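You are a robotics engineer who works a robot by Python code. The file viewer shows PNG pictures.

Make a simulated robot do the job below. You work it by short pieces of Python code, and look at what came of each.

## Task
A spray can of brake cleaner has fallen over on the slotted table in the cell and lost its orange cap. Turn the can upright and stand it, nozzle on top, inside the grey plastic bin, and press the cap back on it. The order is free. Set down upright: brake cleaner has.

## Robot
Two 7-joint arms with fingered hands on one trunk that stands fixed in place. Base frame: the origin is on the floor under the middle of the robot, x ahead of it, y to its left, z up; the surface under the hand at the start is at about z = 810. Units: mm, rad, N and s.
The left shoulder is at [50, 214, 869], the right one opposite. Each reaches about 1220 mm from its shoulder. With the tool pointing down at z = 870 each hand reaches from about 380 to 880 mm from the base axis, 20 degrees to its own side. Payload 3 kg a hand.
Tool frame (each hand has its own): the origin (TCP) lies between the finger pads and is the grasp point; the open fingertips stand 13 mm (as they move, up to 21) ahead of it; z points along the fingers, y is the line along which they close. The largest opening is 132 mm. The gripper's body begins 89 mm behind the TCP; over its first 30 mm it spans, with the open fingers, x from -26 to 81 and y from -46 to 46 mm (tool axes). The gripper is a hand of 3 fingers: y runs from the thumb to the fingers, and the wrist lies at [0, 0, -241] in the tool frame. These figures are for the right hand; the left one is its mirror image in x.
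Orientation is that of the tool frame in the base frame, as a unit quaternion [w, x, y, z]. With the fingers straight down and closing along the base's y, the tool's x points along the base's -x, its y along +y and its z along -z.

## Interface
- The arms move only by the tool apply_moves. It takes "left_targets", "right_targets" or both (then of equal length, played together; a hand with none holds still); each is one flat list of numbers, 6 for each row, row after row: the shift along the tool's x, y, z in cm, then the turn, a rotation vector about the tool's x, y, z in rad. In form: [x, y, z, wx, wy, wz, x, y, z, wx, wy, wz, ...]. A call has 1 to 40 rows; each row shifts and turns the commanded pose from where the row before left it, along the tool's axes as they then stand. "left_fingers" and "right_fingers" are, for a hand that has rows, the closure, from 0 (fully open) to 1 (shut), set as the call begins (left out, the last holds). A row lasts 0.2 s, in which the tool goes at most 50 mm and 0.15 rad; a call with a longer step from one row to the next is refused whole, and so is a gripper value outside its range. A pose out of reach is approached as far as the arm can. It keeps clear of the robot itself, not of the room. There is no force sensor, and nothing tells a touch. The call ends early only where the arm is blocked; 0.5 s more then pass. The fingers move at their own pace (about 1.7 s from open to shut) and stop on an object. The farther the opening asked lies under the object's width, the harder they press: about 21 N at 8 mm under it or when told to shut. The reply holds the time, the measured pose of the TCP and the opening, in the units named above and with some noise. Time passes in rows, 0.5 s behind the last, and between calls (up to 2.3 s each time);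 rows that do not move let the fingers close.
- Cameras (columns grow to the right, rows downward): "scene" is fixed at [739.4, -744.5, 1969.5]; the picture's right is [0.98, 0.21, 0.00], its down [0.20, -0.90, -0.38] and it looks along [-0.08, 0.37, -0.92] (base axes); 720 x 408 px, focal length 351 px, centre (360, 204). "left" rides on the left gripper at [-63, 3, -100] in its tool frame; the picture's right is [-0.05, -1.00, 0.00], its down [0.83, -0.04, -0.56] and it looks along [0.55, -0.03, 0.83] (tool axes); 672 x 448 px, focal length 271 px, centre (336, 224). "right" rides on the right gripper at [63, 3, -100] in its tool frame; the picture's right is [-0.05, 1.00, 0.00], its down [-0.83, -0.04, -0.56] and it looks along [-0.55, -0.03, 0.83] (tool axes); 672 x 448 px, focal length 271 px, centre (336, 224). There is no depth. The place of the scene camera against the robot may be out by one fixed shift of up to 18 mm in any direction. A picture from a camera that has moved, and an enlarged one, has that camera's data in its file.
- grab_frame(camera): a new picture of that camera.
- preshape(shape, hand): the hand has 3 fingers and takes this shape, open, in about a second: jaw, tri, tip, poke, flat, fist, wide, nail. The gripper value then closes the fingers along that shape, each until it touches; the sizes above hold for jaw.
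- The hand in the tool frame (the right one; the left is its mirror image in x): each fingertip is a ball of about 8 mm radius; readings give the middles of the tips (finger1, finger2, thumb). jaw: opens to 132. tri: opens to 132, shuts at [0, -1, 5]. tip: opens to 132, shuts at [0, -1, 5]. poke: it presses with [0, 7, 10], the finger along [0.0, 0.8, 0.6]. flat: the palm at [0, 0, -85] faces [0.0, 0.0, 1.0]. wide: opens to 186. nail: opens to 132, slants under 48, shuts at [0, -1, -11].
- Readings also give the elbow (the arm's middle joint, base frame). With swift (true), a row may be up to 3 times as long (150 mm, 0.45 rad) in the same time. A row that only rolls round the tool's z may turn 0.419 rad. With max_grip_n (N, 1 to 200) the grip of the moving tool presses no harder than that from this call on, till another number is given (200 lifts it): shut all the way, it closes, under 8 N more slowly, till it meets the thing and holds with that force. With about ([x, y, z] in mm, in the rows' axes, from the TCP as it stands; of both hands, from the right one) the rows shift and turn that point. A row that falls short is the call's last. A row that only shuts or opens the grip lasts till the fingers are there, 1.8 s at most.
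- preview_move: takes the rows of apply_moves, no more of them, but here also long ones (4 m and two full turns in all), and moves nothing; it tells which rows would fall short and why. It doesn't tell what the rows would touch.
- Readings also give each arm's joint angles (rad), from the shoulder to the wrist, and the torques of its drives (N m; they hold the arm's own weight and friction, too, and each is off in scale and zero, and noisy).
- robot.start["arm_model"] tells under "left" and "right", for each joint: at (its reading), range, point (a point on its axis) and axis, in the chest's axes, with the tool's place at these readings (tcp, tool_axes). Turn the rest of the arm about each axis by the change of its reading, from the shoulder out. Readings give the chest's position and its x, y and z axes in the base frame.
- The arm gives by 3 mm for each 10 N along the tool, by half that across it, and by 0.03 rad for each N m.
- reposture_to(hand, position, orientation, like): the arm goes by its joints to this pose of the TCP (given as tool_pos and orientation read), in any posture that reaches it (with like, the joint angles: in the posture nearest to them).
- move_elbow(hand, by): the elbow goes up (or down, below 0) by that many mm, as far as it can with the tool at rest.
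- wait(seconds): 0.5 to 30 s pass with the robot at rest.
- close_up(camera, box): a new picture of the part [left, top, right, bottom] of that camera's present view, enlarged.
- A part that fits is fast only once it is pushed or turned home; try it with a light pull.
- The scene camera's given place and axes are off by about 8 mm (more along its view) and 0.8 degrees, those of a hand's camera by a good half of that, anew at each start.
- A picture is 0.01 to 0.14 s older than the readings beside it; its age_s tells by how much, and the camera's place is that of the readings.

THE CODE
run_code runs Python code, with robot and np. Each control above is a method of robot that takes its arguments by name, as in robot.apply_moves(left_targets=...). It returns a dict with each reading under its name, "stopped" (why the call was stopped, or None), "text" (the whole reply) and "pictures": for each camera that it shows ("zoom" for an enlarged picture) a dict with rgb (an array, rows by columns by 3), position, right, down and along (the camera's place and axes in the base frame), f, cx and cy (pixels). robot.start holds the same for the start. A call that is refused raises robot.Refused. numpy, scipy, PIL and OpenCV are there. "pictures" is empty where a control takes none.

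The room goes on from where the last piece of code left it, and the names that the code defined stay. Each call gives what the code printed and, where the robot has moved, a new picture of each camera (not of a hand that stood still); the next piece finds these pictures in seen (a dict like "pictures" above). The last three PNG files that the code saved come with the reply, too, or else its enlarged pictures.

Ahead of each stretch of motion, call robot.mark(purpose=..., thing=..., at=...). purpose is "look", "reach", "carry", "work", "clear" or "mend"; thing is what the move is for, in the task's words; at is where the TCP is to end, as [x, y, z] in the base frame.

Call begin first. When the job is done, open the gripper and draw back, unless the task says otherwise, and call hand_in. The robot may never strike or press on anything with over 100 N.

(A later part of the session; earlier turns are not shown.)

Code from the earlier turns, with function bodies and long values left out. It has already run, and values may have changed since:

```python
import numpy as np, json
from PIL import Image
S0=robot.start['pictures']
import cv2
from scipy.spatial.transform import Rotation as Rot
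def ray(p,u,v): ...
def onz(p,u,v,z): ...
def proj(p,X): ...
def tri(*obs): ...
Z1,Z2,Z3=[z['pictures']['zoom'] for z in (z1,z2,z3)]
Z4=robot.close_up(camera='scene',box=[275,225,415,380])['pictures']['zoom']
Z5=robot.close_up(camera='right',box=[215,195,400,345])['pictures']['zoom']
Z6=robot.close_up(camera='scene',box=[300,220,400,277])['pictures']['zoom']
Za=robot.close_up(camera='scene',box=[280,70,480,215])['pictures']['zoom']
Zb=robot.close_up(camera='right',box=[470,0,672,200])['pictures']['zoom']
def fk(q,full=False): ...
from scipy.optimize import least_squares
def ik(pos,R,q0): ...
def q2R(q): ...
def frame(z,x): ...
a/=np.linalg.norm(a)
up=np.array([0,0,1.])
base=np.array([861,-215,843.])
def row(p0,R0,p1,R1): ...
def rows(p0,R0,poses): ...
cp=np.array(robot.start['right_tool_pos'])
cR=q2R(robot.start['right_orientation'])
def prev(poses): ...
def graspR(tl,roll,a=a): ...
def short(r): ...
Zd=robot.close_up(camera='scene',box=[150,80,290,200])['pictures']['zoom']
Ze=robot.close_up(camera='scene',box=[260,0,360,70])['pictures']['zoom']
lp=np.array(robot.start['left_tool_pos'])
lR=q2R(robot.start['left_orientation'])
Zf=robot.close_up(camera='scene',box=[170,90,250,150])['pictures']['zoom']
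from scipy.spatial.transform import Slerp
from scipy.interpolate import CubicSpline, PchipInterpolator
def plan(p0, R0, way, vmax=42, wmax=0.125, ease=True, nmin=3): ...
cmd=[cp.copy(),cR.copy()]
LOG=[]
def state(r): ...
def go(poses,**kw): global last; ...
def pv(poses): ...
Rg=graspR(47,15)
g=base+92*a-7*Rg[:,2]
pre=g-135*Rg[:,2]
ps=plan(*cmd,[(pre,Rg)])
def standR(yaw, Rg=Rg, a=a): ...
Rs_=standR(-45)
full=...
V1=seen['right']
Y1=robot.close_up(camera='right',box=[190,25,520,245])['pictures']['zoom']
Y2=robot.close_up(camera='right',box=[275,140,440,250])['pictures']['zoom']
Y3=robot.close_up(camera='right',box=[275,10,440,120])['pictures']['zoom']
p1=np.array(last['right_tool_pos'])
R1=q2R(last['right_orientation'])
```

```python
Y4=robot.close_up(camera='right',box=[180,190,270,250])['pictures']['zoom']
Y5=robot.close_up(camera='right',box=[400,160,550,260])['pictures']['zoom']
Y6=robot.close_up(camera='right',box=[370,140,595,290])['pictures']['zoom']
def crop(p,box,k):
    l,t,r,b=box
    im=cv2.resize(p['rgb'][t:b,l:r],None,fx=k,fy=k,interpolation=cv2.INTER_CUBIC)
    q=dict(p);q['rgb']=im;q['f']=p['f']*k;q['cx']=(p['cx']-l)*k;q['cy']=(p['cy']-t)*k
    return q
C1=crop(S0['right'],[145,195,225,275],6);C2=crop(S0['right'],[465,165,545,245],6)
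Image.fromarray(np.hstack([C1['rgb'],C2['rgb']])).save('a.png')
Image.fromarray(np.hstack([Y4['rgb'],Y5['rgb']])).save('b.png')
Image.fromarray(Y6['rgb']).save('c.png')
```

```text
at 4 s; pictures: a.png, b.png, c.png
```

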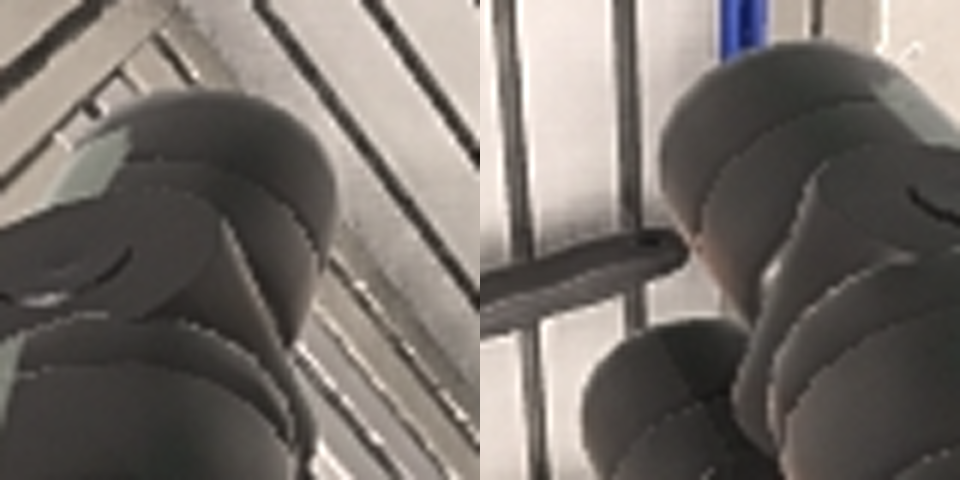

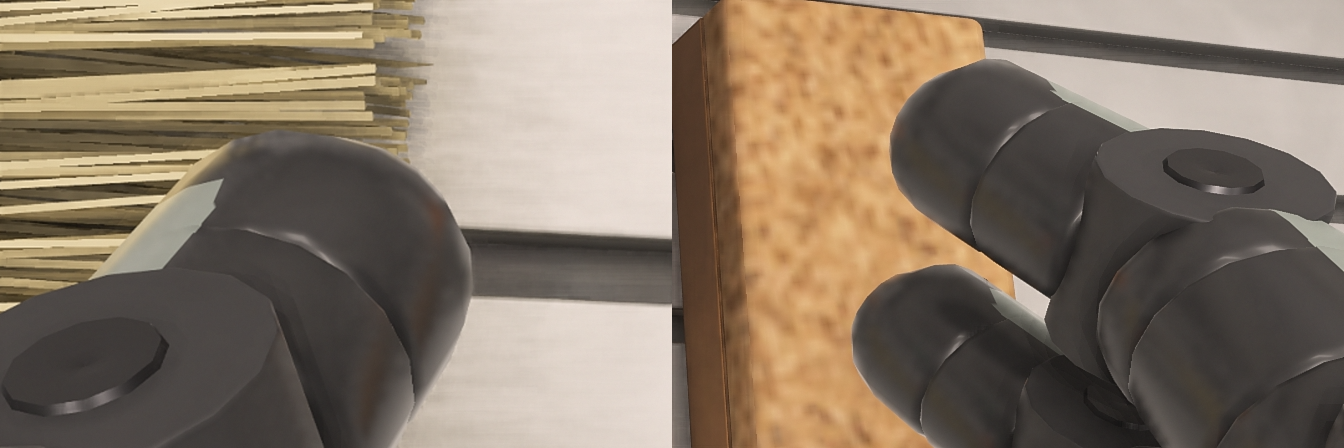

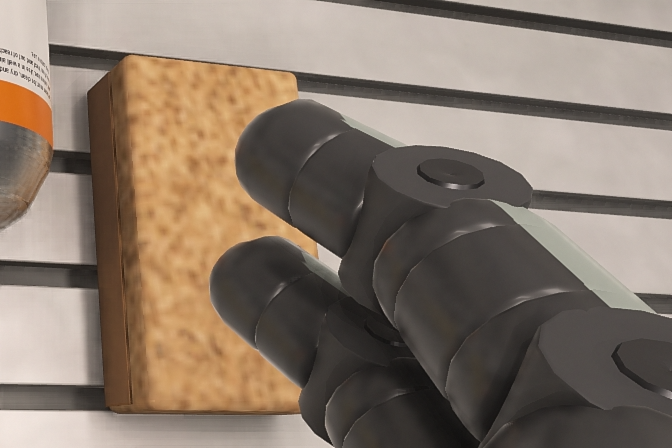

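```python
CAMP=np.array([63,3,-100.])
# nominal camera axes in tool frame
def cam_axes(p): 
    A=np.array([p['right'],p['down'],p['along']]).T
    U,_,Vt=np.linalg.svd(A);return U@Vt
print(cR.T@cam_axes(S0['right']),'\n',R1.T@cam_axes(V1), cR.T@(S0['right']['position']-cp))
al_=np.array([-63,-3,100.])+[0,0,-5];
CA=Rot.from_matrix([cR.T@cam_axes(S0['right']),R1.T@cam_axes(V1)]).mean().as_matrix();print(CA.round(4).tolist())
def corr(p,x):
    # apply mount correction x=(dt[3] in cam axes, drot[3] in cam axes)
    A=cam_axes(p);B=A@Rot.from_rotvec(x[3:6]).as_matrix()
    q=dict(p);q['position']=np.array(p['position'])+A@x[:3];q['right'],q['down'],q['along']=B.T
    return q
def intool(p):
    q=dict(p);q['position']=CAMP.copy();q['right'],q['down'],q['along']=CA.T;return q
tipobs=[(Y4,[0,-54.5,4],[(330,136),(390,155),(435,185),(460,220),(473,270),(467,315)]),
(Y5,[12,54.2,4.8],[(288,66),(253,85),(228,112),(218,148),(225,185),(243,208)]),
(Y5,[-12,54.2,4.8],[(253,266),(218,278),(190,302),(180,335),(186,368),(203,392)]),
(C1,[0,-74.9,4.2],[(225,91),(270,105),(305,128),(328,160),(336,200),(330,245)]),
(C2,[12,74.3,4.8],[(310,42),(260,58),(215,85),(187,120),(179,160),(188,200)]),
(C2,[-12,74.3,4.8],[(200,320),(150,337),(115,370),(102,410),(108,450)])]
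def tipres(xh,rho):
    out=[]
    for p,c,pts in tipobs:
        q=corr(intool(p),xh)
        for u,v in pts:
            o,d=ray(q,u,v);out.append(np.linalg.norm(np.cross(np.array(c)-o,d))-rho)
    return np.array(out)
def linedist(q,u,v,b,ax):
    o,d=ray(q,u,v);n=np.cross(d,ax);n/=np.linalg.norm(n);return abs(n@(b-o))
def circ(c,ax,r,n=360):
    e1=np.cross(ax,[0.3,0.5,0.8]);e1/=np.linalg.norm(e1);e2=np.cross(ax,e1)
    t=np.linspace(0,2*np.pi,n+1)[:,None];return c+r*(np.cos(t)*e1+np.sin(t)*e2)
def circdist(q,pts,c,ax,r):
    C=proj(q,circ(c,ax,r));dep=np.linalg.norm(c-q['position'])/q['f'];out=[]
    A=C[:-1];D=C[1:]-A
    for pt in pts:
        pt=np.array(pt,float);s=np.clip(((pt-A)*D).sum(1)/(D*D).sum(1),0,1)
        e=pt-(A+s[:,None]*D);i=np.argmin((e*e).sum(1))
        out.append(dep*(D[i,0]*e[i,1]-D[i,1]*e[i,0])/np.linalg.norm(D[i]))
    return out
def ptres(q,u,v,X): return list((proj(q,X)-[u,v])*np.linalg.norm(X-q['position'])/q['f'])
feats=[[(Z6,302,201,'s'),(Z5,518,97,'h')],[(Z2,172,10,'s'),(Z3,546,78,'h'),(V1,167,28,'h')],
[(Z2,389,195,'s'),(Y6,125,56,'h')],[(Z2,463,214,'s'),(Z3,436,363,'h'),(Y6,296,72,'h')],[(Z2,429,341,'s'),(Z3,315,388,'h')],
[(Z4,281,126,'s'),(Z5,355,130,'h')],[(Z4,496,204,'s'),(Z5,464,366,'h')],[(Z4,439,396,'s'),(Z5,251,409,'h')],[(Z4,206,301,'s'),(Z5,92,203,'h')],
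[(Z4,210,207,'s'),(Z5,198,44,'h')],[(Z4,250,89,'s'),(Z5,370,20,'h')],[(Za,287,279,'s'),(Zb,303,330,'h')],[(Za,231,186,'s'),(Zb,441,264,'h')],[(Za,264,147,'s'),(Zb,571,119,'h')]]
F0=np.array([tri(*[o[:3] for o in f])[0] for f in feats])
def res(x,show=False):
    xh,xs=x[:6],x[6:12];rho=x[12];b=x[13:16];yaw,r,Ls,Ln=x[16:20];F=x[20:].reshape(-1,3)
    ax=np.array([np.cos(yaw),np.sin(yaw),0]);H=lambda p:corr(p,xh);S=lambda p:corr(p,xs)
    o={}
    o['prior']=np.r_[xh[:3]/3,xh[3:]/0.006,xs[:3]/10,xs[3:]/0.01,(rho-8.3)/0.7,(b[2]-r-810)/4]
    o['tips']=tipres(xh,rho)/0.6
    o['edge']=np.array([(linedist(q,u,v,b,ax)-r)/sg for q,sg,pts in [(H(Y2),.7,[(145,10),(142,190),(453,10),(459,190)]),(H(Y3),.7,[(151,260),(148,430),(438,230),(442,430)]),(H(Z3),1.5,[(380,244),(500,216),(400,322),(515,298)]),(S(Z2),1.5,[(303,80),(270,185),(378,100),(350,205)])] for u,v in pts])
    o['sh']=np.r_[np.array(circdist(H(Y2),[(143,207),(180,180),(240,162),(300,157),(360,160),(420,175),(458,203)],b+Ls*ax,ax,r))/1,np.array(circdist(H(Z3),[(365,248),(378,280),(386,305)],b+Ls*ax,ax,r))/2,np.array(circdist(S(Z2),[(290,194),(320,201)],b+Ls*ax,ax,r))/2]
    o['base']=np.r_[circdist(H(Y3),[(155,185),(200,131),(300,101),(380,124),(425,170)],b,ax,r),np.array(circdist(S(Z2),[(345,59)],b,ax,r))/2]
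    o['noz']=np.r_[ptres(H(Y2),302,383,b+Ln*ax),np.array(ptres(H(Z3),336,295,b+Ln*ax))/2,np.array(ptres(S(Z2),293,248,b+Ln*ax))/2]
    o['f']=np.array([e for f,X in zip(feats,F) for p,u,v,k in f for e in ptres((H if k=='h' else S)(p),u,v,X)])/2
    if show:
        for k,v in o.items(): print(k,v)
    return np.concatenate(list(o.values()))
x0=np.r_[np.zeros(12),8.3,861,-215,843,np.radians(-96.6),32,128,170,F0.ravel()]
s=least_squares(res,x0,loss='soft_l1',x_scale='jac');x=s.x;res(x,True)
print('hand',x[:3],x[3:6].round(4).tolist(),'in tool',CA@x[:3],'scene',x[6:9],x[9:12].round(4).tolist(),'rho',x[12]);print('base',x[13:16],np.degrees(x[16]),x[17:20]);print(x[20:].reshape(-1,3))
XH,XS=x[:6].copy(),x[6:12].copy();fit1=x.copy()
```

```text
[[-0.05 -0.83 -0.56]
 [ 1.   -0.04 -0.03]
 [-0.   -0.56  0.83]] 
 [[-0.05 -0.83 -0.55]
 [ 1.   -0.04 -0.03]
 [ 0.   -0.55  0.83]] [ 64.08   3.99 -98.8 ]
[[-0.053, -0.8307, -0.5541], [0.9986, -0.0444, -0.029], [-0.0005, -0.5549, 0.8319]]
prior [-0.77 -1.52 -0.54 -0.44 -0.8  -0.79 -0.07  0.82  1.55 -0.02  0.2   1.41 -0.34  0.35]
tips [ 0.63 -0.17 -0.18 -0.18 -0.08  0.09 -0.59 -0.62 -0.19  0.01  0.35  0.39  0.88  0.51  0.47 -0.15 -0.63 -0.98  0.38 -0.13 -0.18 -0.19 -0.2   0.58
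 -0.77 -0.92 -0.32  0.23  0.3   0.36  0.45  0.4   0.27 -0.07 -0.37]
edge [-0.05 -0.25  0.57 -0.33 -0.14 -0.28  0.83 -1.04  0.26 -0.41  0.04  0.96  0.22  0.04 -0.55  0.93]
sh [-0.11 -0.28  0.14  0.1   0.04 -0.31 -0.4   0.62 -0.16  0.02 -0.01  0.54]
base [ 0.75  0.26  0.01 -0.38 -0.   -0.25]
noz [ 0.05 -0.41 -0.37  0.26 -0.2   0.28]
f [ 0.02 -0.02 -0.03 -0.    0.13 -0.61 -0.06  0.17 -0.14  0.31 -0.   -0.61  0.13  0.55 -0.08  0.41  0.36  0.18 -0.22  0.01 -0.13  0.24  0.25  0.02
  0.47 -0.37 -0.68 -0.1  -0.15  0.16  0.22  0.03  0.08 -0.06 -0.1  -0.02 -0.01  0.    0.01  0.   -0.13  0.07  0.14  0.03  0.18 -0.14 -0.24 -0.04
  0.08 -0.25 -0.18 -0.   -0.18  5.86  0.69 -0.01  0.01 -0.38 -0.16  0.02]
hand [-2.3  -4.56 -1.63] [-0.0026, -0.0048, -0.0047] in tool [ 4.81 -2.05  1.17] scene [-0.69  8.15 15.49] [-0.0002, 0.002, 0.0141] rho 8.061613513930917
base [ 863.75 -234.63  843.66] -97.94898734452441 [ 32.25 126.45 159.83]
[[ 618.51 -465.09  853.14]
 [ 709.85 -196.84  834.17]
 [ 912.29 -330.37  841.33]
 [ 973.5  -335.92  839.1 ]
 [ 957.62 -444.98  838.3 ]
 [ 561.59 -566.56  897.98]
 [ 814.45 -605.2   904.77]
 [ 788.55 -804.16  899.09]
 [ 529.57 -764.19  902.75]
 [ 488.34 -664.35  818.68]
 [ 508.12 -525.76  864.28]
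 [ 593.34 -157.48  816.4 ]
 [ 519.28 -123.54  937.59]
 [ 520.18   36.43  817.1 ]]
at 4 s; pictures: none, as the robot has not moved
```

```python
gs=[robot.grab_frame(camera='right') for i in range(6)]
print(gs[0].keys(),gs[0]['text'])
for g_ in gs:
    p=g_['pictures']['right'];print(p['position'],p['along'].round(4).tolist())
print(onz(corr(Y6,XH),88,92,811),onz(corr(Y6,XH),107,408,811))
```

```text
dict_keys(['stopped', 'text', 'taken', 'pictures']) taken
[ 782.8 -432.  1046.9] [0.2426, 0.2028, -0.9487]
[ 782.8 -432.  1046.9] [0.2426, 0.2028, -0.9487]
[ 782.8 -432.  1046.9] [0.2426, 0.2028, -0.9487]
[ 782.8 -432.  1046.9] [0.2426, 0.2028, -0.9487]
[ 782.8 -432.  1046.9] [0.2426, 0.2028, -0.9487]
[ 782.8 -432.  1046.9] [0.2426, 0.2028, -0.9487]
[ 914.59 -327.74  811.  ] [ 899.61 -433.45  811.  ]
at 4 s; pictures: none, as the robot has not moved
```

```python
def est(r):
    p=np.array(r['right_tool_pos']);R=q2R(r['right_orientation'])
    c=r['pictures'].get('right')
    if c is None: return p,R
    R2=cam_axes(c)@CA.T;Rm=Rot.from_matrix([R,R2]).mean().as_matrix()
    p2=np.array(c['position'])-Rm@CAMP
    return (p+p2)/2,Rm
print(last['pictures'].keys())
e=est(dict(last,pictures={'right':V1}));print(e[0],cmd[0],Rot.from_matrix(e[1]@cmd[1].T).as_rotvec().round(4).tolist())
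cmd[0],cmd[1]=e[0],e[1]
base=fit1[13:16].copy();a=np.array([np.cos(fit1[16]),np.sin(fit1[16]),0])
Rg=graspR(47,15,a);g=base+90*a-4*Rg[:,2]
ps=plan(*cmd,[(g-70*Rg[:,2],Rg),(g,Rg)],vmax=28)
print(g,len(ps),pv(ps))
if 'every row' in pv(ps):
    robot.mark(purpose='reach',thing='spray can of brake cleaner',at=[float(v) for v in g])
    r=go(ps)
    Vg0=robot.grab_frame(camera='right')['pictures']['right']
    Image.fromarray(Vg0['rgb']).save('a.png')
```

```text
dict_keys([])
[ 811.14 -404.81  936.02] [ 813.57 -406.67  936.54] [-0.0022, 0.0052, 0.0042]
[ 850.2  -326.57  846.3 ] 7 every row is in reach
t 5.6 stopped None pos [ 853.1 -326.9  846.8] err [ 2.9  -0.33  0.5 ] roterr [0.0031, -0.007, 0.0002] open 90.1
 q [0.429, 0.475, 0.026, 0.068, 0.845, 0.522, -0.515] tau [0.18, -23.12, 0.63, -3.12, 1.58, 0.04, 0.06] tips [[12.3, 54.2, 4.9], [-11.9, 54.3, 4.3], [0.1, -54.5, 3.6]] elbow [539.4, -457.6, 1103.4]
at 6 s; pictures: scene, right, a.png
```

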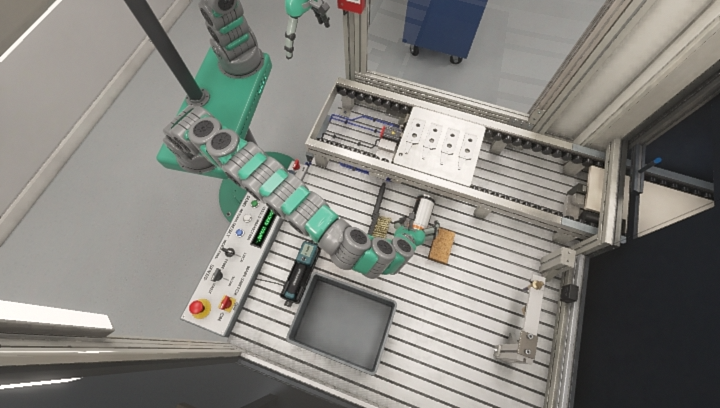

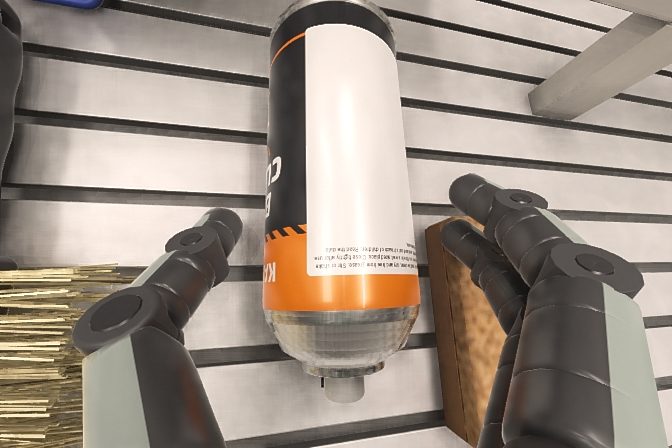

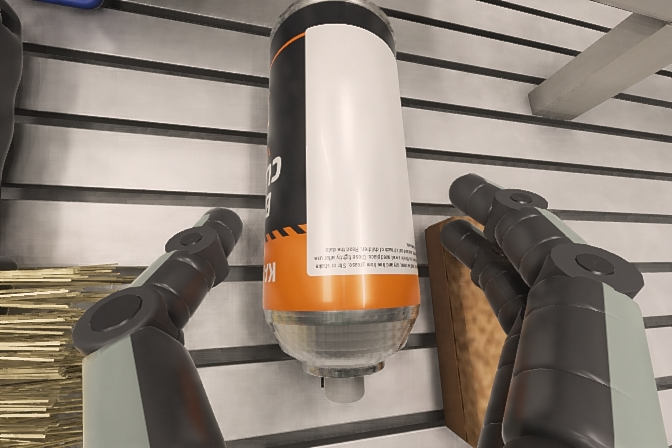

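```python
RC,LS,LN=32.25,126.45,159.8
def fitcan(obs,b0,ax0,show=True):
    # obs: list of (cam, edge pts, shoulder pts, base pts, nozzle pt)
    e1=np.cross(ax0,[0.3,0.5,0.8]);e1/=np.linalg.norm(e1);e2=np.cross(ax0,e1)
    def un(x):
        ax=ax0+x[3]*e1+x[4]*e2;return x[:3],ax/np.linalg.norm(ax)
    def f(x):
        b,ax=un(x);o=[]
        for q,ed,sh,ba,nz in obs:
            o+=[linedist(q,u,v,b,ax)-RC for u,v in ed]
            if sh:o+=circdist(q,sh,b+LS*ax,ax,RC)
            if ba:o+=circdist(q,ba,b,ax,RC)
            if nz:o+=ptres(q,*nz,b+LN*ax)
        return np.array(o)
    s=least_squares(f,np.r_[b0,0,0],x_scale='jac')
    if show: print('res',s.fun)
    return un(s.x)
T=lambda p:corr(intool(p),XH)
bt,at_=fitcan([(T(Vg0),[(271,50),(267,170),(264,295),(397,60),(409,190),(419,295)],[(290,311),(340,311),(390,309)],[(281,14),(385,10)],None)],Rg.T@(base-g),Rg.T@a)
print(bt,at_,Rg.T@a,'axis at 90',bt+90*at_)
```

```text
res [-0.21  0.11 -0.07 -0.56 -0.21  0.14 -0.01  0.12 -0.2  -0.1   0.28]
[63.   -1.5  69.51] [-0.7  -0.01 -0.72] [-0.68  0.   -0.73] axis at 90 [ 0.19 -1.96  5.05]
at 6 s; pictures: none, as the robot has not moved
```

```python
r=go([(cmd[0],cmd[1])],right_fingers=1.0)
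print(r['text'])
```

```text
t 7.6 stopped None pos [ 851.9 -326.2  846. ] err [ 1.7   0.37 -0.3 ] roterr [0.0048, -0.0072, -0.0027] open 58.5
 q [0.429, 0.475, 0.026, 0.066, 0.845, 0.522, -0.513] tau [0.11, -24.56, 0.43, -5.13, 1.78, 0.21, 0.03] tips [[12.1, 36.1, 4.6], [-12.5, 35.6, 5.0], [0.2, -39.8, 3.7]] elbow [539.2, -457.1, 1099.8]
time: 7.6
left_tool_pos: [437.2, -2.6, 1238.6]
left_orientation: [0.0, 0.212, 0.977, 0.0]
left_opening: 131.9
left_shape: jaw
left_fingertips: [[-11.5, 73.8, 4.8], [12.1, 74.4, 5.0], [0.2, -74.9, 4.3]]
left_joint angles: [-0.623, 0.059, 0.054, 0.244, -0.115, 0.66, 1.702]
left_joint torques: [-0.23, -6.47, -2.0, -4.22, -0.05, 0.02, -0.04]
left_elbow: [224.8, 129.4, 1503.6]
right_tool_pos: [851.9, -326.2, 846.0]
right_orientation: [-0.168, 0.651, 0.635, 0.381]
right_opening: 58.5
right_shape: jaw
right_fingertips: [[12.1, 36.1, 4.6], [-12.5, 35.6, 5.0], [0.2, -39.8, 3.7]]
right_joint angles: [0.429, 0.475, 0.026, 0.066, 0.845, 0.522, -0.513]
right_joint torques: [0.11, -24.56, 0.43, -5.13, 1.78, 0.21, 0.03]
right_elbow: [539.2, -457.1, 1099.8]
right joints allow a turn about the tool's z of: [3.491, -2.967]
chest position: [-0.2, -0.7, 953.1]
chest axes: [[1.0, 0.0, 0.0], [0.0, 1.0, 0.0], [0.0, 0.0, 1.0]]
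at 8 s; pictures: scene, right
```

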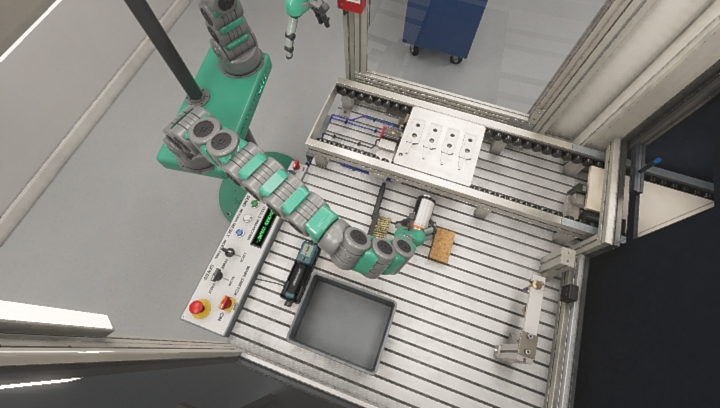

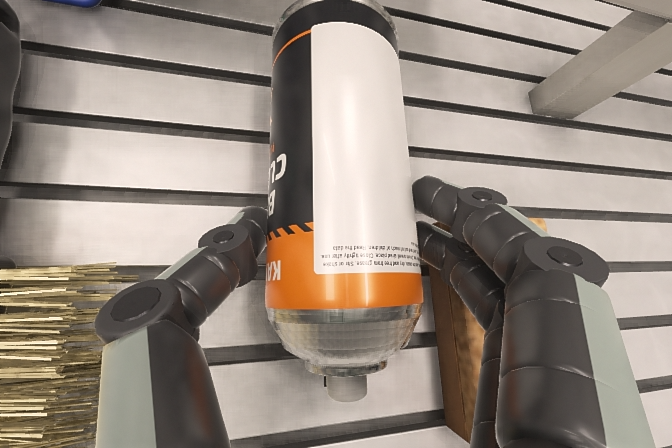

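```python
Vg1=seen['right']
robot.mark(purpose='carry',thing='spray can of brake cleaner',at=[620.,-640.,903.])
ps=plan(*cmd,[(cmd[0]+[-8,-14,35],cmd[1]),(cmd[0]+[-30,-55,95],cmd[1])],vmax=25)
print(len(ps),pv(ps))
if 'every row' in pv(ps): r=go(ps)
```

```text
7 every row is in reach
t 9.5 stopped None pos [ 822.6 -382.2  941.1] err [ 2.4  -0.63 -0.2 ] roterr [0.0018, -0.0082, -0.0006] open 26.4
 q [0.449, 0.445, 0.073, 0.04, 0.822, 0.592, -0.443] tau [0.0, -22.19, 0.17, -5.94, 1.71, 0.2, 0.02] tips [[12.3, 12.4, 0.3], [-11.9, 11.2, 0.9], [0.1, -10.9, -2.8]] elbow [510.4, -485.6, 1155.5]
at 10 s; pictures: scene, right
```

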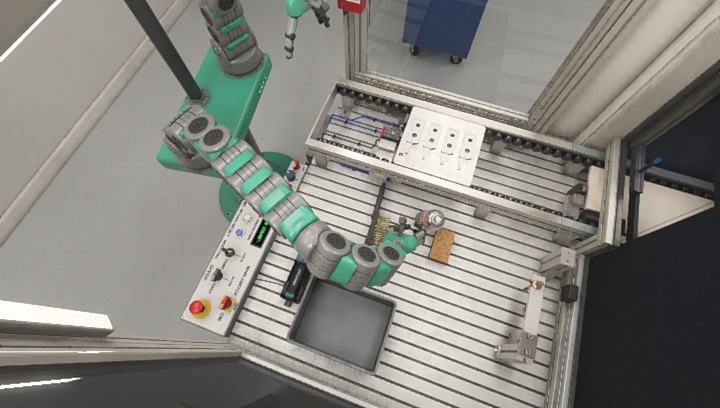

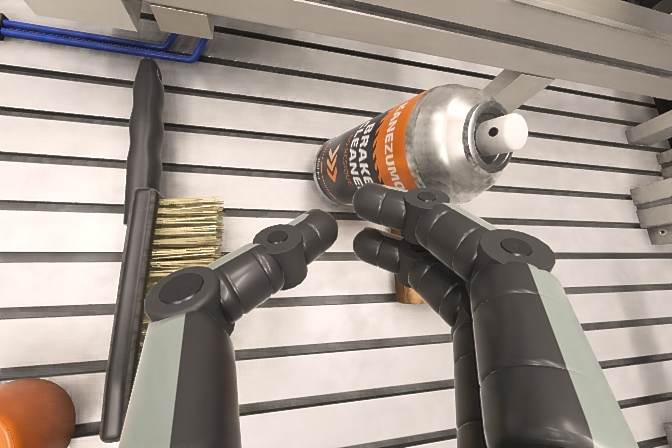

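```python
Vs=seen['right'];Vss=seen['scene']
r=robot.wait(seconds=1.0);state(r)
V2=robot.grab_frame(camera='right')['pictures']['right']
Y7=robot.close_up(camera='scene',box=[370,175,490,275])['pictures']['zoom']
Y8=robot.close_up(camera='right',box=[280,50,580,250])['pictures']['zoom']
```

```text
t 12.9 stopped None pos [ 822.3 -382.3  940.8] err [ 2.1  -0.73 -0.5 ] roterr [0.0036, -0.0059, -0.0024] open 0.2
 q [0.449, 0.445, 0.073, 0.04, 0.822, 0.593, -0.443] tau [-0.17, -24.28, 0.16, -4.59, 1.77, 0.05, -0.01] tips [[11.9, 1.3, 3.8], [-12.3, 0.9, 3.2], [0.5, -2.3, 0.6]] elbow [511.7, -490.0, 1155.3]
at 13 s; pictures: scene, right, 070_zoom.png, 071_zoom.png
```

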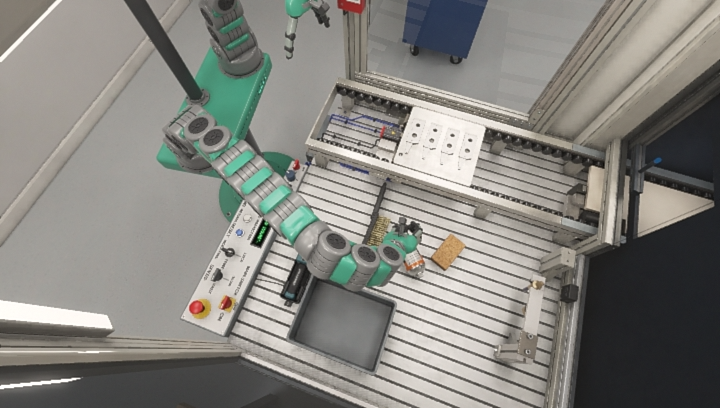

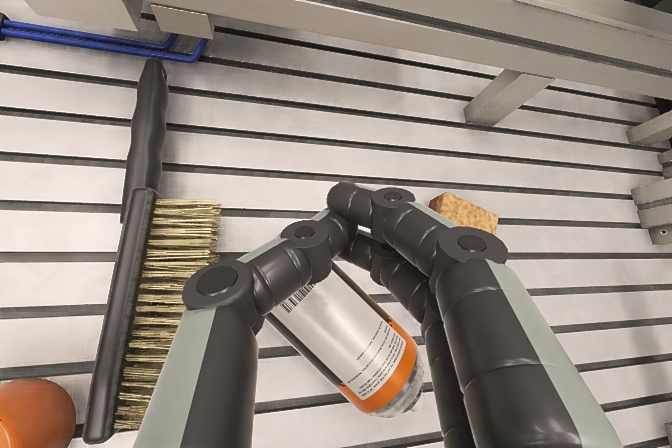

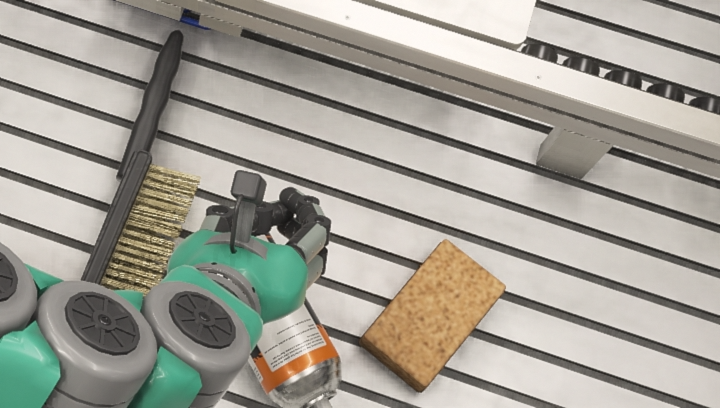

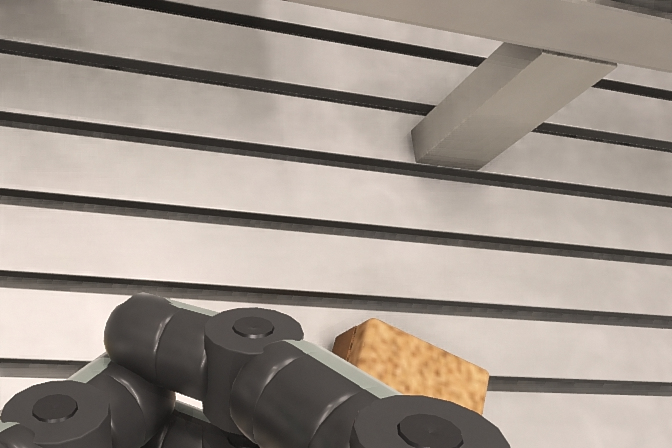

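```python
SC=lambda p:corr(p,XS);HC=lambda p:corr(p,XH)
c0=np.array([onz(SC(Z2),u,v,840) for u,v in [(389,195),(463,214),(429,341),(354,315)]])
c1=np.array([onz(SC(Y7),u,v,840) for u,v in [(446,239),(506,285),(424,385),(364,334)]])
def ang(c):
    d=(c[3]-c[0])+(c[2]-c[1]);return np.degrees(np.arctan2(d[1],d[0]))
print(c0,c1,c1.mean(0)-c0.mean(0),ang(c0),ang(c1))
def onx(p,u,v,x):
    o,d=ray(T(p),u,v);return (o+d*(x-o[0])/d[0])[1:]
for nm,p,th,f in [('132',S0['right'],[(137,303),(154,241)],[(600,268),(551,198)]),('90',V1,[(110,312),(190,238)],[(595,263),(521,198)]),('58',Vg1,[(133,303),(222,236)],[(562,255),(482,196)]),('26',Vs,[(182,287),(277,236)],[(516,246),(426,197)]),('0',V2,[(217,280),(304,233)],[(471,243),(394,195)])]:
    print(nm,'thumb',[onx(p,*q,11.5) for q in th],'f1',[onx(p,*q,23) for q in f])
Y9=robot.close_up(camera='right',box=[220,230,505,420])['pictures']['zoom']
Y10=robot.close_up(camera='scene',box=[375,215,475,295])['pictures']['zoom']
Image.fromarray(crop(Vs,[290,60,560,260],3)['rgb']).save('a.png')
Image.fromarray(Y9['rgb']).save('b.png');Image.fromarray(Y10['rgb']).save('c.png')
```

```text
[[ 912.65 -331.12  840.  ]
 [ 973.37 -335.41  840.  ]
 [ 957.49 -444.93  840.  ]
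 [ 897.28 -435.95  840.  ]] [[ 960.26 -342.04  840.  ]
 [1011.22 -370.99  840.  ]
 [ 955.66 -464.27  840.  ]
 [ 904.87 -433.26  840.  ]] [ 22.81 -15.79   0.  ] -98.29571140421517 -121.02102006250367
132 thumb [array([-56.79, -49.67]), array([-68.54, -21.1 ])] f1 [array([ 57.36, -53.75]), array([ 66.99, -21.88])]
90 thumb [array([-62.4 , -52.46]), array([-55.69, -20.1 ])] f1 [array([ 57.53, -52.11]), array([ 58.04, -21.08])]
58 thumb [array([-57.94, -49.63]), array([-44.02, -19.62])] f1 [array([ 52.26, -49.02]), array([ 46.69, -18.67])]
26 thumb [array([-46.87, -44.26]), array([-23.57, -20.94])] f1 [array([ 43.63, -45.07]), array([ 28.53, -17.72])]
0 thumb [array([-37.47, -41.9 ]), array([-13.99, -19.73])] f1 [array([ 33.23, -43.22]), array([ 18.21, -15.32])]
at 13 s; pictures: a.png, b.png, c.png
```

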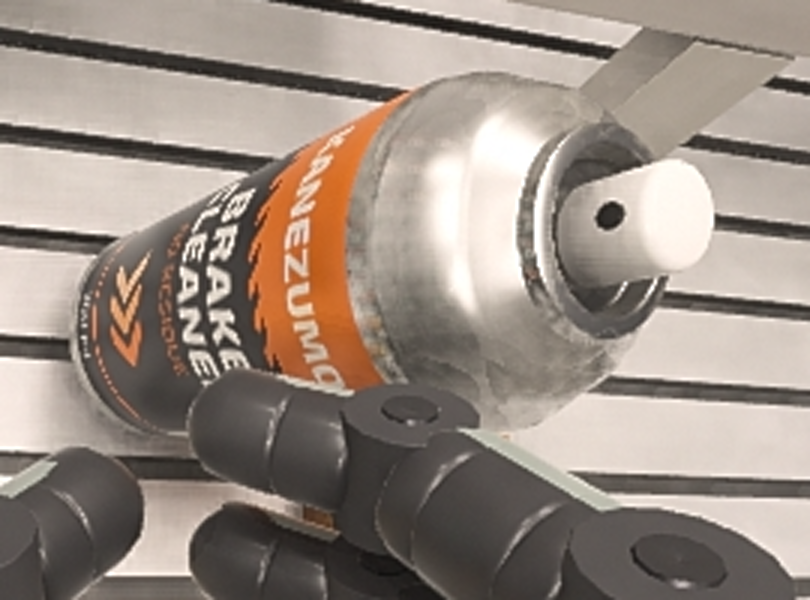

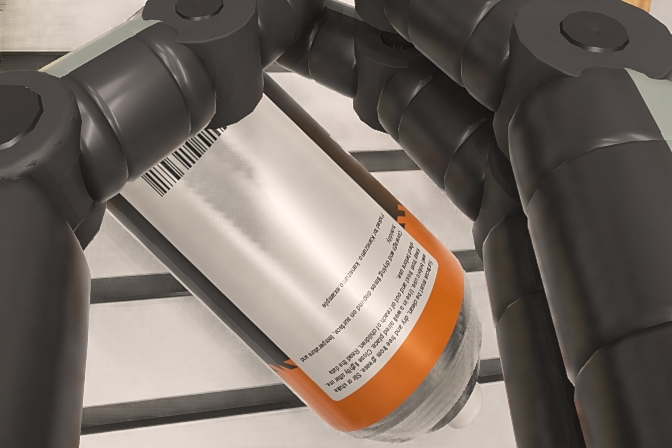

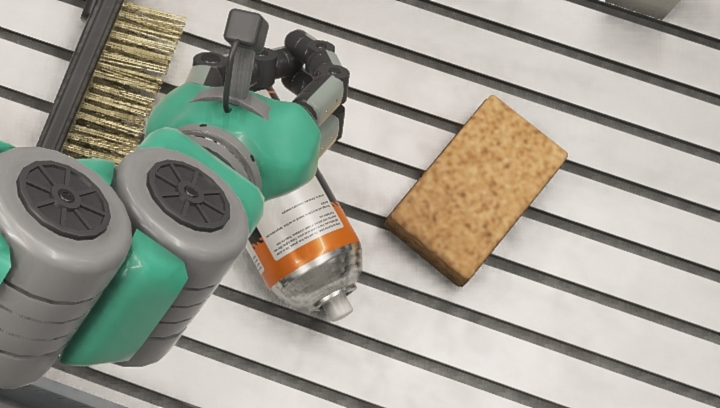

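```python
b2,a2=fitcan([(HC(Y9),[(112,212),(200,303),(280,385),(280,85),(350,152),(420,220)],[(345,431),(400,410),(445,360),(465,300)],None,None),
 (SC(Y10),[(250,240),(266,278),(325,178),(350,225)],[(272,288),(300,266),(330,251),(355,242)],None,(340,312))],np.array([810,-380,843.]),np.array([0.5,-0.86,0]))
print(b2,a2,np.degrees(np.arctan2(a2[1],a2[0])),b2+LN*a2)
Cs=crop(Vs,[290,60,560,260],3)
bs,as_=fitcan([(HC(Cs),[(100,250),(250,165),(400,95)],[(410,100),(365,160),(346,240),(355,320),(385,380)],[(85,275),(68,330),(82,390),(120,425)],(680,213))],np.array([850,-300,815.]),np.array([0,0,1.]))
print(bs,as_, 'in tool',cmd[1].T@(bs-cmd[0]),cmd[1].T@as_)
for r_ in LOG: print(r_['time'],r_['right_joint torques'])
```

```text
res [-0.59  0.02  0.45 -1.23 -0.29  0.44  1.2  -0.27 -1.09 -0.18 -2.91 -0.89 -1.79 -1.95  0.26  0.38  0.28 -0.54  0.84  0.57]
[ 786.67 -374.54  849.63] [ 0.6  -0.8  -0.04] -53.19798197155996 [ 882.33 -502.41  843.68]
res [-19.22 -19.31 -19.26  -8.05  -9.73  -8.32  -4.48  -0.1  -15.6   -3.17  10.21  18.89 -25.66 -17.29]
[ 827.03 -306.1   905.3 ] [-0.23 -0.47  0.85] in tool [ 26.88 -12.86  78.42] [ 0.29  0.06 -0.95]
3.7 [-0.14, -20.76, -0.12, -9.5, 1.72, 0.84, 0.04]
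5.6 [0.18, -23.12, 0.63, -3.12, 1.58, 0.04, 0.06]
7.6 [0.11, -24.56, 0.43, -5.13, 1.78, 0.21, 0.03]
9.5 [0.0, -22.19, 0.17, -5.94, 1.71, 0.2, 0.02]
at 13 s; pictures: none, as the robot has not moved
```

```python
def fitlying(obs,b0,yaw0,z=843.5):
    def f(x):
        b=np.array([x[0],x[1],x[3]]);ax=np.array([np.cos(x[2]),np.sin(x[2]),0]);o=[(x[3]-z)/1.5]
        for q,w,ed,sh,ba,nz in obs:
            k=[linedist(q,u,v,b,ax)-RC for u,v in ed]
            if sh:k+=circdist(q,sh,b+LS*ax,ax,RC)
            if ba:k+=circdist(q,ba,b,ax,RC)
            if nz:k+=ptres(q,*nz,b+LN*ax)
            o+=[w*e for e in k]
        return np.array(o)
    s=least_squares(f,[b0[0],b0[1],yaw0,z],x_scale='jac');print('res',s.fun);x=s.x
    return np.array([x[0],x[1],x[3]]),np.array([np.cos(x[2]),np.sin(x[2]),0])
b2,a2=fitlying([(HC(Y9),1,[(112,212),(200,303),(280,385),(280,85),(350,152),(420,220)],[(345,431),(400,410),(445,360),(465,300)],None,None),
 (SC(Y10),.5,[(250,240),(266,278),(325,178),(350,225)],[(272,288),(300,266),(330,251),(355,242)],None,(340,312))],b2,-0.93)
print(b2,a2,np.degrees(np.arctan2(a2[1],a2[0])))
# brush
print('brush head end top',tri((SC(Z6),448,257),(HC(Z5),541,148)),tri((SC(Z6),448,257),(HC(V2),96,433)))
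print('bristles',[onz(HC(V2),u,v,825) for u,v in [(218,202),(205,300),(140,430)]],onz(SC(Z6),555,285,820),onz(SC(Z2),203,157,825))
print('head/handle step',tri((SC(Z2),143,134),(HC(Z3),380,143),(HC(V2),146,190),(HC(V1),163,152)))
# small box on the hand's -x side
for u,v in [(378,270),(410,240),(455,360),(489,332),(455,268),(420,300)]:
    o,d=ray(SC(Zf),u,v);o=cR.T@(o-cp);d=cR.T@d;print((o-d*o[1]/d[1]).round(0),end=' ')
print()
for tl,roll in ((0,5),(0,10),(3,10),(3,15),(6,15),(6,20),(10,20)):
    t=np.radians(tl);z=-up*np.cos(t)-a2*np.sin(t)
    R=Rot.from_rotvec(a2*np.radians(-roll)).as_matrix()@frame(z,a2)
    if R[:,2]@np.array([0.8,0.6,0])<0: R=Rot.from_rotvec(a2*np.radians(roll)).as_matrix()@frame(z,a2)
    G=b2+70*a2+8*R[:,2]
    print(tl,roll,R[:,2],pv([(G-100*R[:,2],R),(G,R)])[:260])
```

```text
res [ 0.68 -0.3   0.4   0.89 -0.53  0.01  0.33  1.31 -0.34 -1.22  0.09 -1.48 -0.31 -0.74 -1.05 -0.15  0.41  0.21 -0.09  1.09  0.69]
[ 787.27 -375.62  844.52] [ 0.6 -0.8  0. ] -52.926994500308226
brush head end top (array([ 686.7, -472.5,  831.8]), [0.4, 0.4]) (array([ 683.4, -471. ,  842.2]), [5.3, 5.3])
bristles [array([ 753.87, -325.37,  825.  ]), array([ 739.03, -402.1 ,  825.  ]), array([ 694.56, -478.15,  825.  ])] [ 736.84 -472.26  820.  ] [ 758.71 -322.99  825.  ]
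head/handle step (array([ 707.1, -316.8,  839.1]), [1.5, 0.4, 0.6, 1.2])
[ -15.    0. -119.] [ -53.    0. -166.] [-28.   0. -82.] [ -67.    0. -133.] [ -71.    0. -168.] [ -31.    0. -118.] 
0 5 [ 0.07  0.05 -1.  ] right hand would fall short: row 1 (row 1: joint 6 at its end (1 is at the shoulder); short by 2.0 mm and 0.07 rad; another posture of the arm reaches the last pose)
0 10 [ 0.14  0.1  -0.98] every row is in reach
3 10 [ 0.11  0.15 -0.98] every row is in reach
3 15 [ 0.17  0.2  -0.96] every row is in reach
6 15 [ 0.14  0.24 -0.96] every row is in reach
6 20 [ 0.21  0.29 -0.93] every row is in reach
10 20 [ 0.16  0.34 -0.93] right hand would fall short: row 1 (row 1: joint 6 at its end (1 is at the shoulder); short by 5.0 mm and 0.14 rad; another posture of the arm reaches the last pose)
at 13 s; pictures: scene
```

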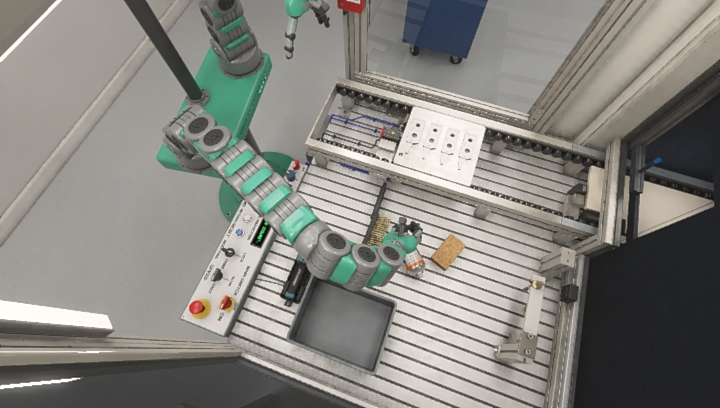

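```python
def graspB(tl,roll,ax):
    t=np.radians(tl);z=-up*np.cos(t)-ax*np.sin(t)
    R=Rot.from_rotvec(ax*np.radians(-roll)).as_matrix()@frame(z,ax)
    if R[:,2]@np.cross(up,ax)<0: R=Rot.from_rotvec(ax*np.radians(roll)).as_matrix()@frame(z,ax)
    return R
def hdir(yaw): return np.array([np.cos(np.radians(yaw)),np.sin(np.radians(yaw)),0])
def tiltR(yaw,dn):
    t=np.radians(dn);return frame(hdir(yaw)*np.cos(t)-up*np.sin(t),hdir(yaw)*np.sin(t)+up*np.cos(t))
Rb=graspB(2,10,a2);G=b2+69*a2+7*Rb[:,2]
pre=G-95*Rb[:,2]
ps=plan(*cmd,[(pre,Rb)],wmax=0.14)
print(len(ps),G,pre,pv(ps))
SP=np.array([950,-589,881.])
for dn in (35,45,55,65):
    print(dn,pv([(pre,Rb),(G,Rb),(G+[0,0,70],Rb),(SP+[0,0,45],tiltR(-35,2)),(SP,tiltR(-35,2)),(SP+[0,0,30],tiltR(-35,dn)),(SP+[-60,0,130],tiltR(-35,dn)),([630,-650,1040],tiltR(-40,dn)),([630,-650,912],tiltR(-40,dn))])[:300])
if 'every row' in pv(ps):
    robot.mark(purpose='mend',thing='spray can of brake cleaner',at=[float(v) for v in G])
    r=go(ps,right_fingers=0.34)
```

```text
21 [ 829.69 -429.74  837.63] [ 818.53 -442.33  931.13] every row is in reach
35 right hand would fall short: row 4, 5 (row 4: joint 3, 7 at its end (1 is at the shoulder); short by 35.0 mm and 0.279 rad; another posture of the arm reaches the last pose)
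45 right hand would fall short: row 4, 5 (row 4: joint 3, 7 at its end (1 is at the shoulder); short by 35.0 mm and 0.279 rad; another posture of the arm reaches the last pose)
55 right hand would fall short: row 4, 5, 6, 7 (row 4: joint 3, 7 at its end (1 is at the shoulder); short by 35.0 mm and 0.279 rad; another posture of the arm reaches the last pose)
65 right hand would fall short: row 4, 5, 6, 7 (row 4: joint 3, 7 at its end (1 is at the shoulder); short by 35.0 mm and 0.279 rad; another posture of the arm reaches the last pose)
t 17.4 stopped None pos [ 819.6 -444.5  930.9] err [ 1.07 -2.17 -0.23] roterr [-0.0016, -0.0047, -0.0061] open 84.4
 q [0.372, 0.464, -0.003, -0.07, 0.182, 0.649, 2.206] tau [-0.64, -23.61, 0.31, -2.52, 0.47, -0.37, 0.0] tips [[12.2, 52.1, 5.1], [-12.5, 51.5, 5.1], [0.0, -52.9, 3.9]] elbow [549.3, -405.4, 1175.8]
at 17 s; pictures: scene, right
```

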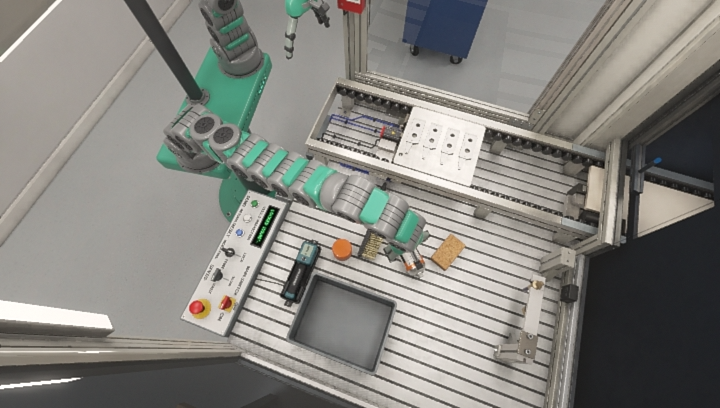

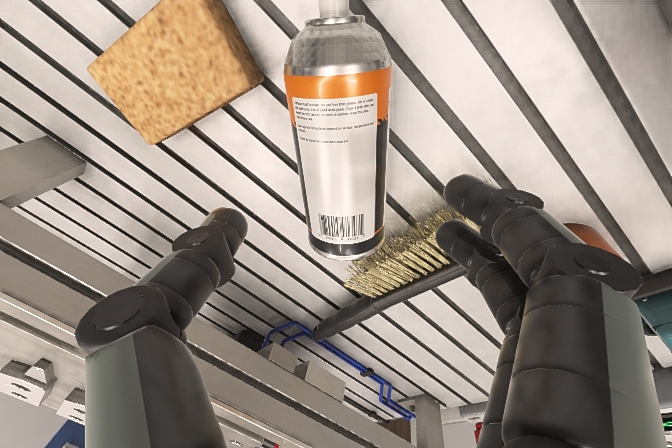

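```python
V3=seen['right'];r3=last
W1=robot.close_up(camera='right',box=[250,0,430,120])['pictures']['zoom']
W2=robot.close_up(camera='right',box=[255,160,435,280])['pictures']['zoom']
def pvfull(poses):
    return robot.preview_move(right_targets=rows(cmd[0],cmd[1],poses))['text']
for spot in ([950,-589],[960,-540],[1000,-600]):
  for yaw in (-28,-22,-16,-10,0):
    SP=np.array(spot+[881.])
    print(spot,yaw,pv([(G,Rb),(G+[0,0,60],Rb),((G+SP)/2+[0,0,70],tiltR(yaw,55)),(SP+[0,0,45],tiltR(yaw,2)),(SP,tiltR(yaw,2)),(SP+[0,0,30],tiltR(yaw,45)),(SP+[-60,0,130],tiltR(yaw,45)),([630,-650,1040],tiltR(-37,45)),([630,-650,912],tiltR(-37,45))])[:300])
```

```text
[950, -589] -28 right hand would fall short: row 4, 5, 6 (row 4: joint 3, 7 at its end (1 is at the shoulder); short by 38.0 mm and 0.349 rad; another posture of the arm reaches the last pose)
[950, -589] -22 every row is in reach
[950, -589] -16 every row is in reach
[950, -589] -10 every row is in reach
[950, -589] 0 every row is in reach
[960, -540] -28 right hand would fall short: row 4, 5, 6 (row 4: joint 3, 7 at its end (1 is at the shoulder); short by 35.0 mm and 0.384 rad; another posture of the arm reaches the last pose)
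[960, -540] -22 right hand would fall short: row 4, 5, 6 (row 4: joint 3, 7 at its end (1 is at the shoulder); short by 33.0 mm and 0.367 rad; another posture of the arm reaches the last pose)
[960, -540] -16 right hand would fall short: row 6 (row 6: the arm can't take that pose from this posture; short by 10.0 mm and 0.244 rad; another posture of the arm reaches the last pose)
[960, -540] -10 every row is in reach
[960, -540] 0 every row is in reach
[1000, -600] -28 right hand would fall short: row 5, 6, 7 (row 5: joint 2, 7 at its end (1 is at the shoulder); short by 47.0 mm and 0.017 rad; another posture of the arm reaches the last pose)
[1000, -600] -22 right hand would fall short: row 5, 6, 7, 8, 9 (row 5: joint 2, 7 at its end (1 is at the shoulder); short by 45.0 mm and 0.0 rad; another posture of the arm reaches the last pose)
[1000, -600] -16 right hand would fall short: row 6, 7, 8, 9 (row 6: the arm can't take that pose from this posture; short by 4.0 mm and 0.087 rad; another posture of the arm reaches the last pose)
[1000, -600] -10 right hand would fall short: row 6, 7 (row 6: the arm can't take that pose from this posture; short by 5.0 mm and 0.105 rad; another posture of the arm reaches the last pose)
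[1000, -600] 0 right hand would fall short: row 6, 7, 8, 9 (row 6: the arm can't take that pose from this posture; short by 8.0 mm and 0.209 rad; another posture of the arm reaches the last pose)
at 17 s; pictures: scene, 091_zoom.png, 092_zoom.png
```

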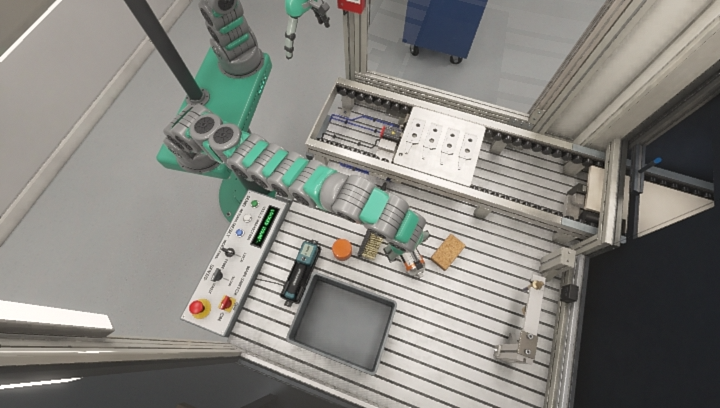

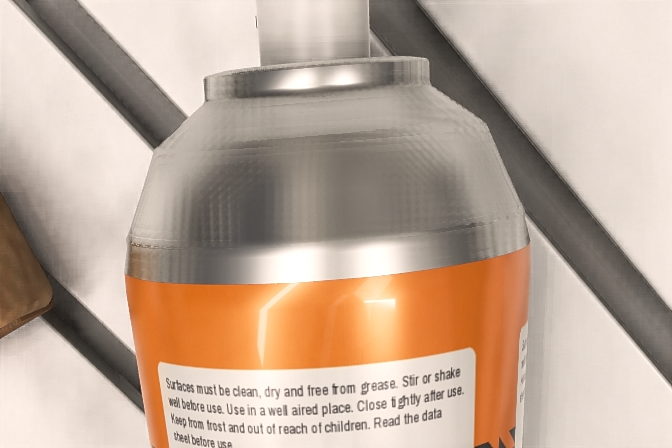

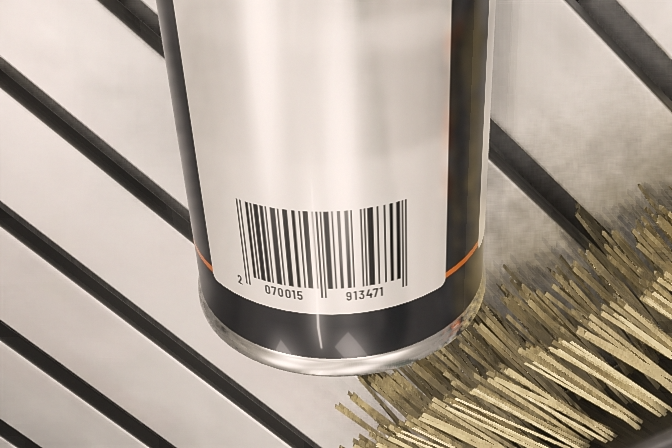

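```python
b3,a3=fitlying([(HC(W1),1,[(127,300),(135,355),(149,440),(531,270),(530,320)],[(130,278),(200,284),(300,282),(400,274),(480,260),(525,247)],None,None),
 (HC(W2),1,[(158,10),(176,130),(195,255),(495,10),(489,130),(484,235)],None,[(205,315),(250,360),(330,376),(400,368),(450,343),(480,305)],None),
 (HC(Y9),.5,[(112,212),(200,303),(280,385),(280,85),(350,152),(420,220)],None,None,None)],b2,-0.92)
print(b3,a3,np.degrees(np.arctan2(a3[1],a3[0])))
e=est(dict(r3,pictures={'right':V3}));print(e[0],cmd[0],Rot.from_matrix(e[1]@cmd[1].T).as_rotvec().round(4).tolist())
print('cork',np.array([onz(HC(V3),u,v,840) for u,v in [(88,68),(150,144),(262,78)]]))
```

```text
res [ 1.21  0.1   0.21  0.11 -0.07  0.16  0.13 -0.11 -0.05  0.08 -0.24 -0.26 -0.13  0.03  0.17 -0.18 -0.2  -0.17  0.39  0.47 -0.14  0.21  0.22  0.3
 -0.05  0.42  0.77 -0.51 -0.34 -0.29]
[ 785.97 -373.87  845.31] [ 0.61 -0.79  0.  ] -52.54998486604699
[ 819.28 -443.24  931.6 ] [ 818.53 -442.33  931.13] [0.0005, -0.0044, -0.0062]
cork [[1012.88 -368.85  840.  ]
 [ 961.6  -338.04  840.  ]
 [ 901.2  -439.69  840.  ]]
at 17 s; pictures: none, as the robot has not moved
```

```python
Rb=graspB(2,10,a3);G=b3+67*a3+8*Rb[:,2]
cmd[0],cmd[1]=(cmd[0]+e[0])/2,Rot.from_matrix([cmd[1],e[1]]).mean().as_matrix()
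ps=plan(*cmd,[(G-50*Rb[:,2],Rb),(G,Rb)],vmax=25)
print(G,len(ps),pv(ps),[ (G+Rb@np.array(t_)).round(0) for t_ in last['right_fingertips']])
if 'every row' in pv(ps):
    r=go(ps)
    Vg2=robot.grab_frame(camera='right')['pictures']['right']
```

```text
[ 827.64 -426.    837.44] 7 every row is in reach [array([ 795., -466.,  823.]), array([ 780., -446.,  824.]), array([ 869., -394.,  843.])]
t 19.2 stopped None pos [ 828.2 -425.9  837.4] err [ 0.56  0.1  -0.04] roterr [0.0038, -0.0018, -0.0005] open 84.4
 q [0.36, 0.445, -0.014, 0.042, 0.175, 0.525, 2.161] tau [-0.59, -23.74, 0.02, -5.02, 0.28, 0.08, 0.04] tips [[12.2, 52.1, 5.1], [-12.5, 51.5, 5.1], [0.0, -52.9, 3.9]] elbow [558.3, -391.8, 1158.3]
at 19 s; pictures: scene, right
```

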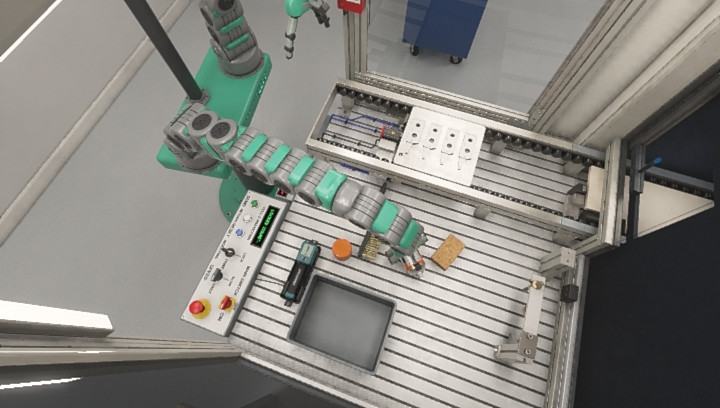

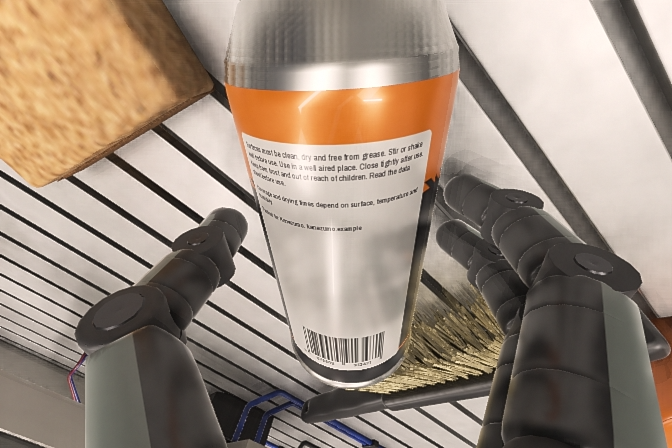

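```python
bt,at_=fitcan([(T(Vg2),[(228,100),(258,215),(290,330),(456,90),(436,200),(412,335)],[(228,85),(280,91),(340,89),(400,83),(455,72)],[(310,374),(345,388),(385,378)],None)],Rb.T@(b3-G),Rb.T@a3)
print(bt,at_,bt+67*at_)
r=go([(cmd[0],cmd[1])],right_fingers=0.65)
Vg3=robot.grab_frame(camera='right')['pictures']['right']
if 50<r['right_opening']<66:
    robot.mark(purpose='carry',thing='spray can of brake cleaner',at=[946.,-558.,880.])
    r=go([(cmd[0]+[0,0,d],cmd[1]) for d in (4,12,20,25)])
    Vg4=robot.grab_frame(camera='right')['pictures']['right']
    Image.fromarray(np.hstack([Vg3['rgb'],Vg4['rgb']])).save('a.png')
```

```text
res [-0.11  0.18 -0.19 -0.13  0.03  0.67 -0.03  0.14 -0.05 -0.16  0.2   0.51 -0.11 -0.48]
[-64.75   1.51  -4.65] [ 1.   -0.   -0.04] [ 2.21  1.29 -7.18]
t 21.1 stopped None pos [ 828.7 -427.6  836.3] err [ 1.06 -1.6  -1.14] roterr [0.0049, -0.0046, -0.0015] open 56.8
 q [0.36, 0.445, -0.014, 0.04, 0.175, 0.525, 2.159] tau [-0.09, -30.09, 0.28, -8.3, 0.57, -0.57, -0.04] tips [[11.9, 37.1, 4.7], [-12.3, 36.8, 4.9], [0.6, -37.9, 3.4]] elbow [558.2, -394.2, 1157.1]
t 22.5 stopped None pos [ 827.5 -425.4  862.6] err [-0.14  0.6   0.16] roterr [0.0022, -0.001, -0.0014] open 56.8
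 q [0.351, 0.445, -0.007, 0.021, 0.173, 0.552, 2.171] tau [-0.51, -30.38, 0.35, -9.75, 0.56, -0.73, -0.04] tips [[11.9, 37.1, 4.7], [-12.3, 36.8, 4.9], [0.6, -37.9, 3.4]] elbow [556.6, -390.5, 1166.5]
at 22 s; pictures: scene, right, a.png
```

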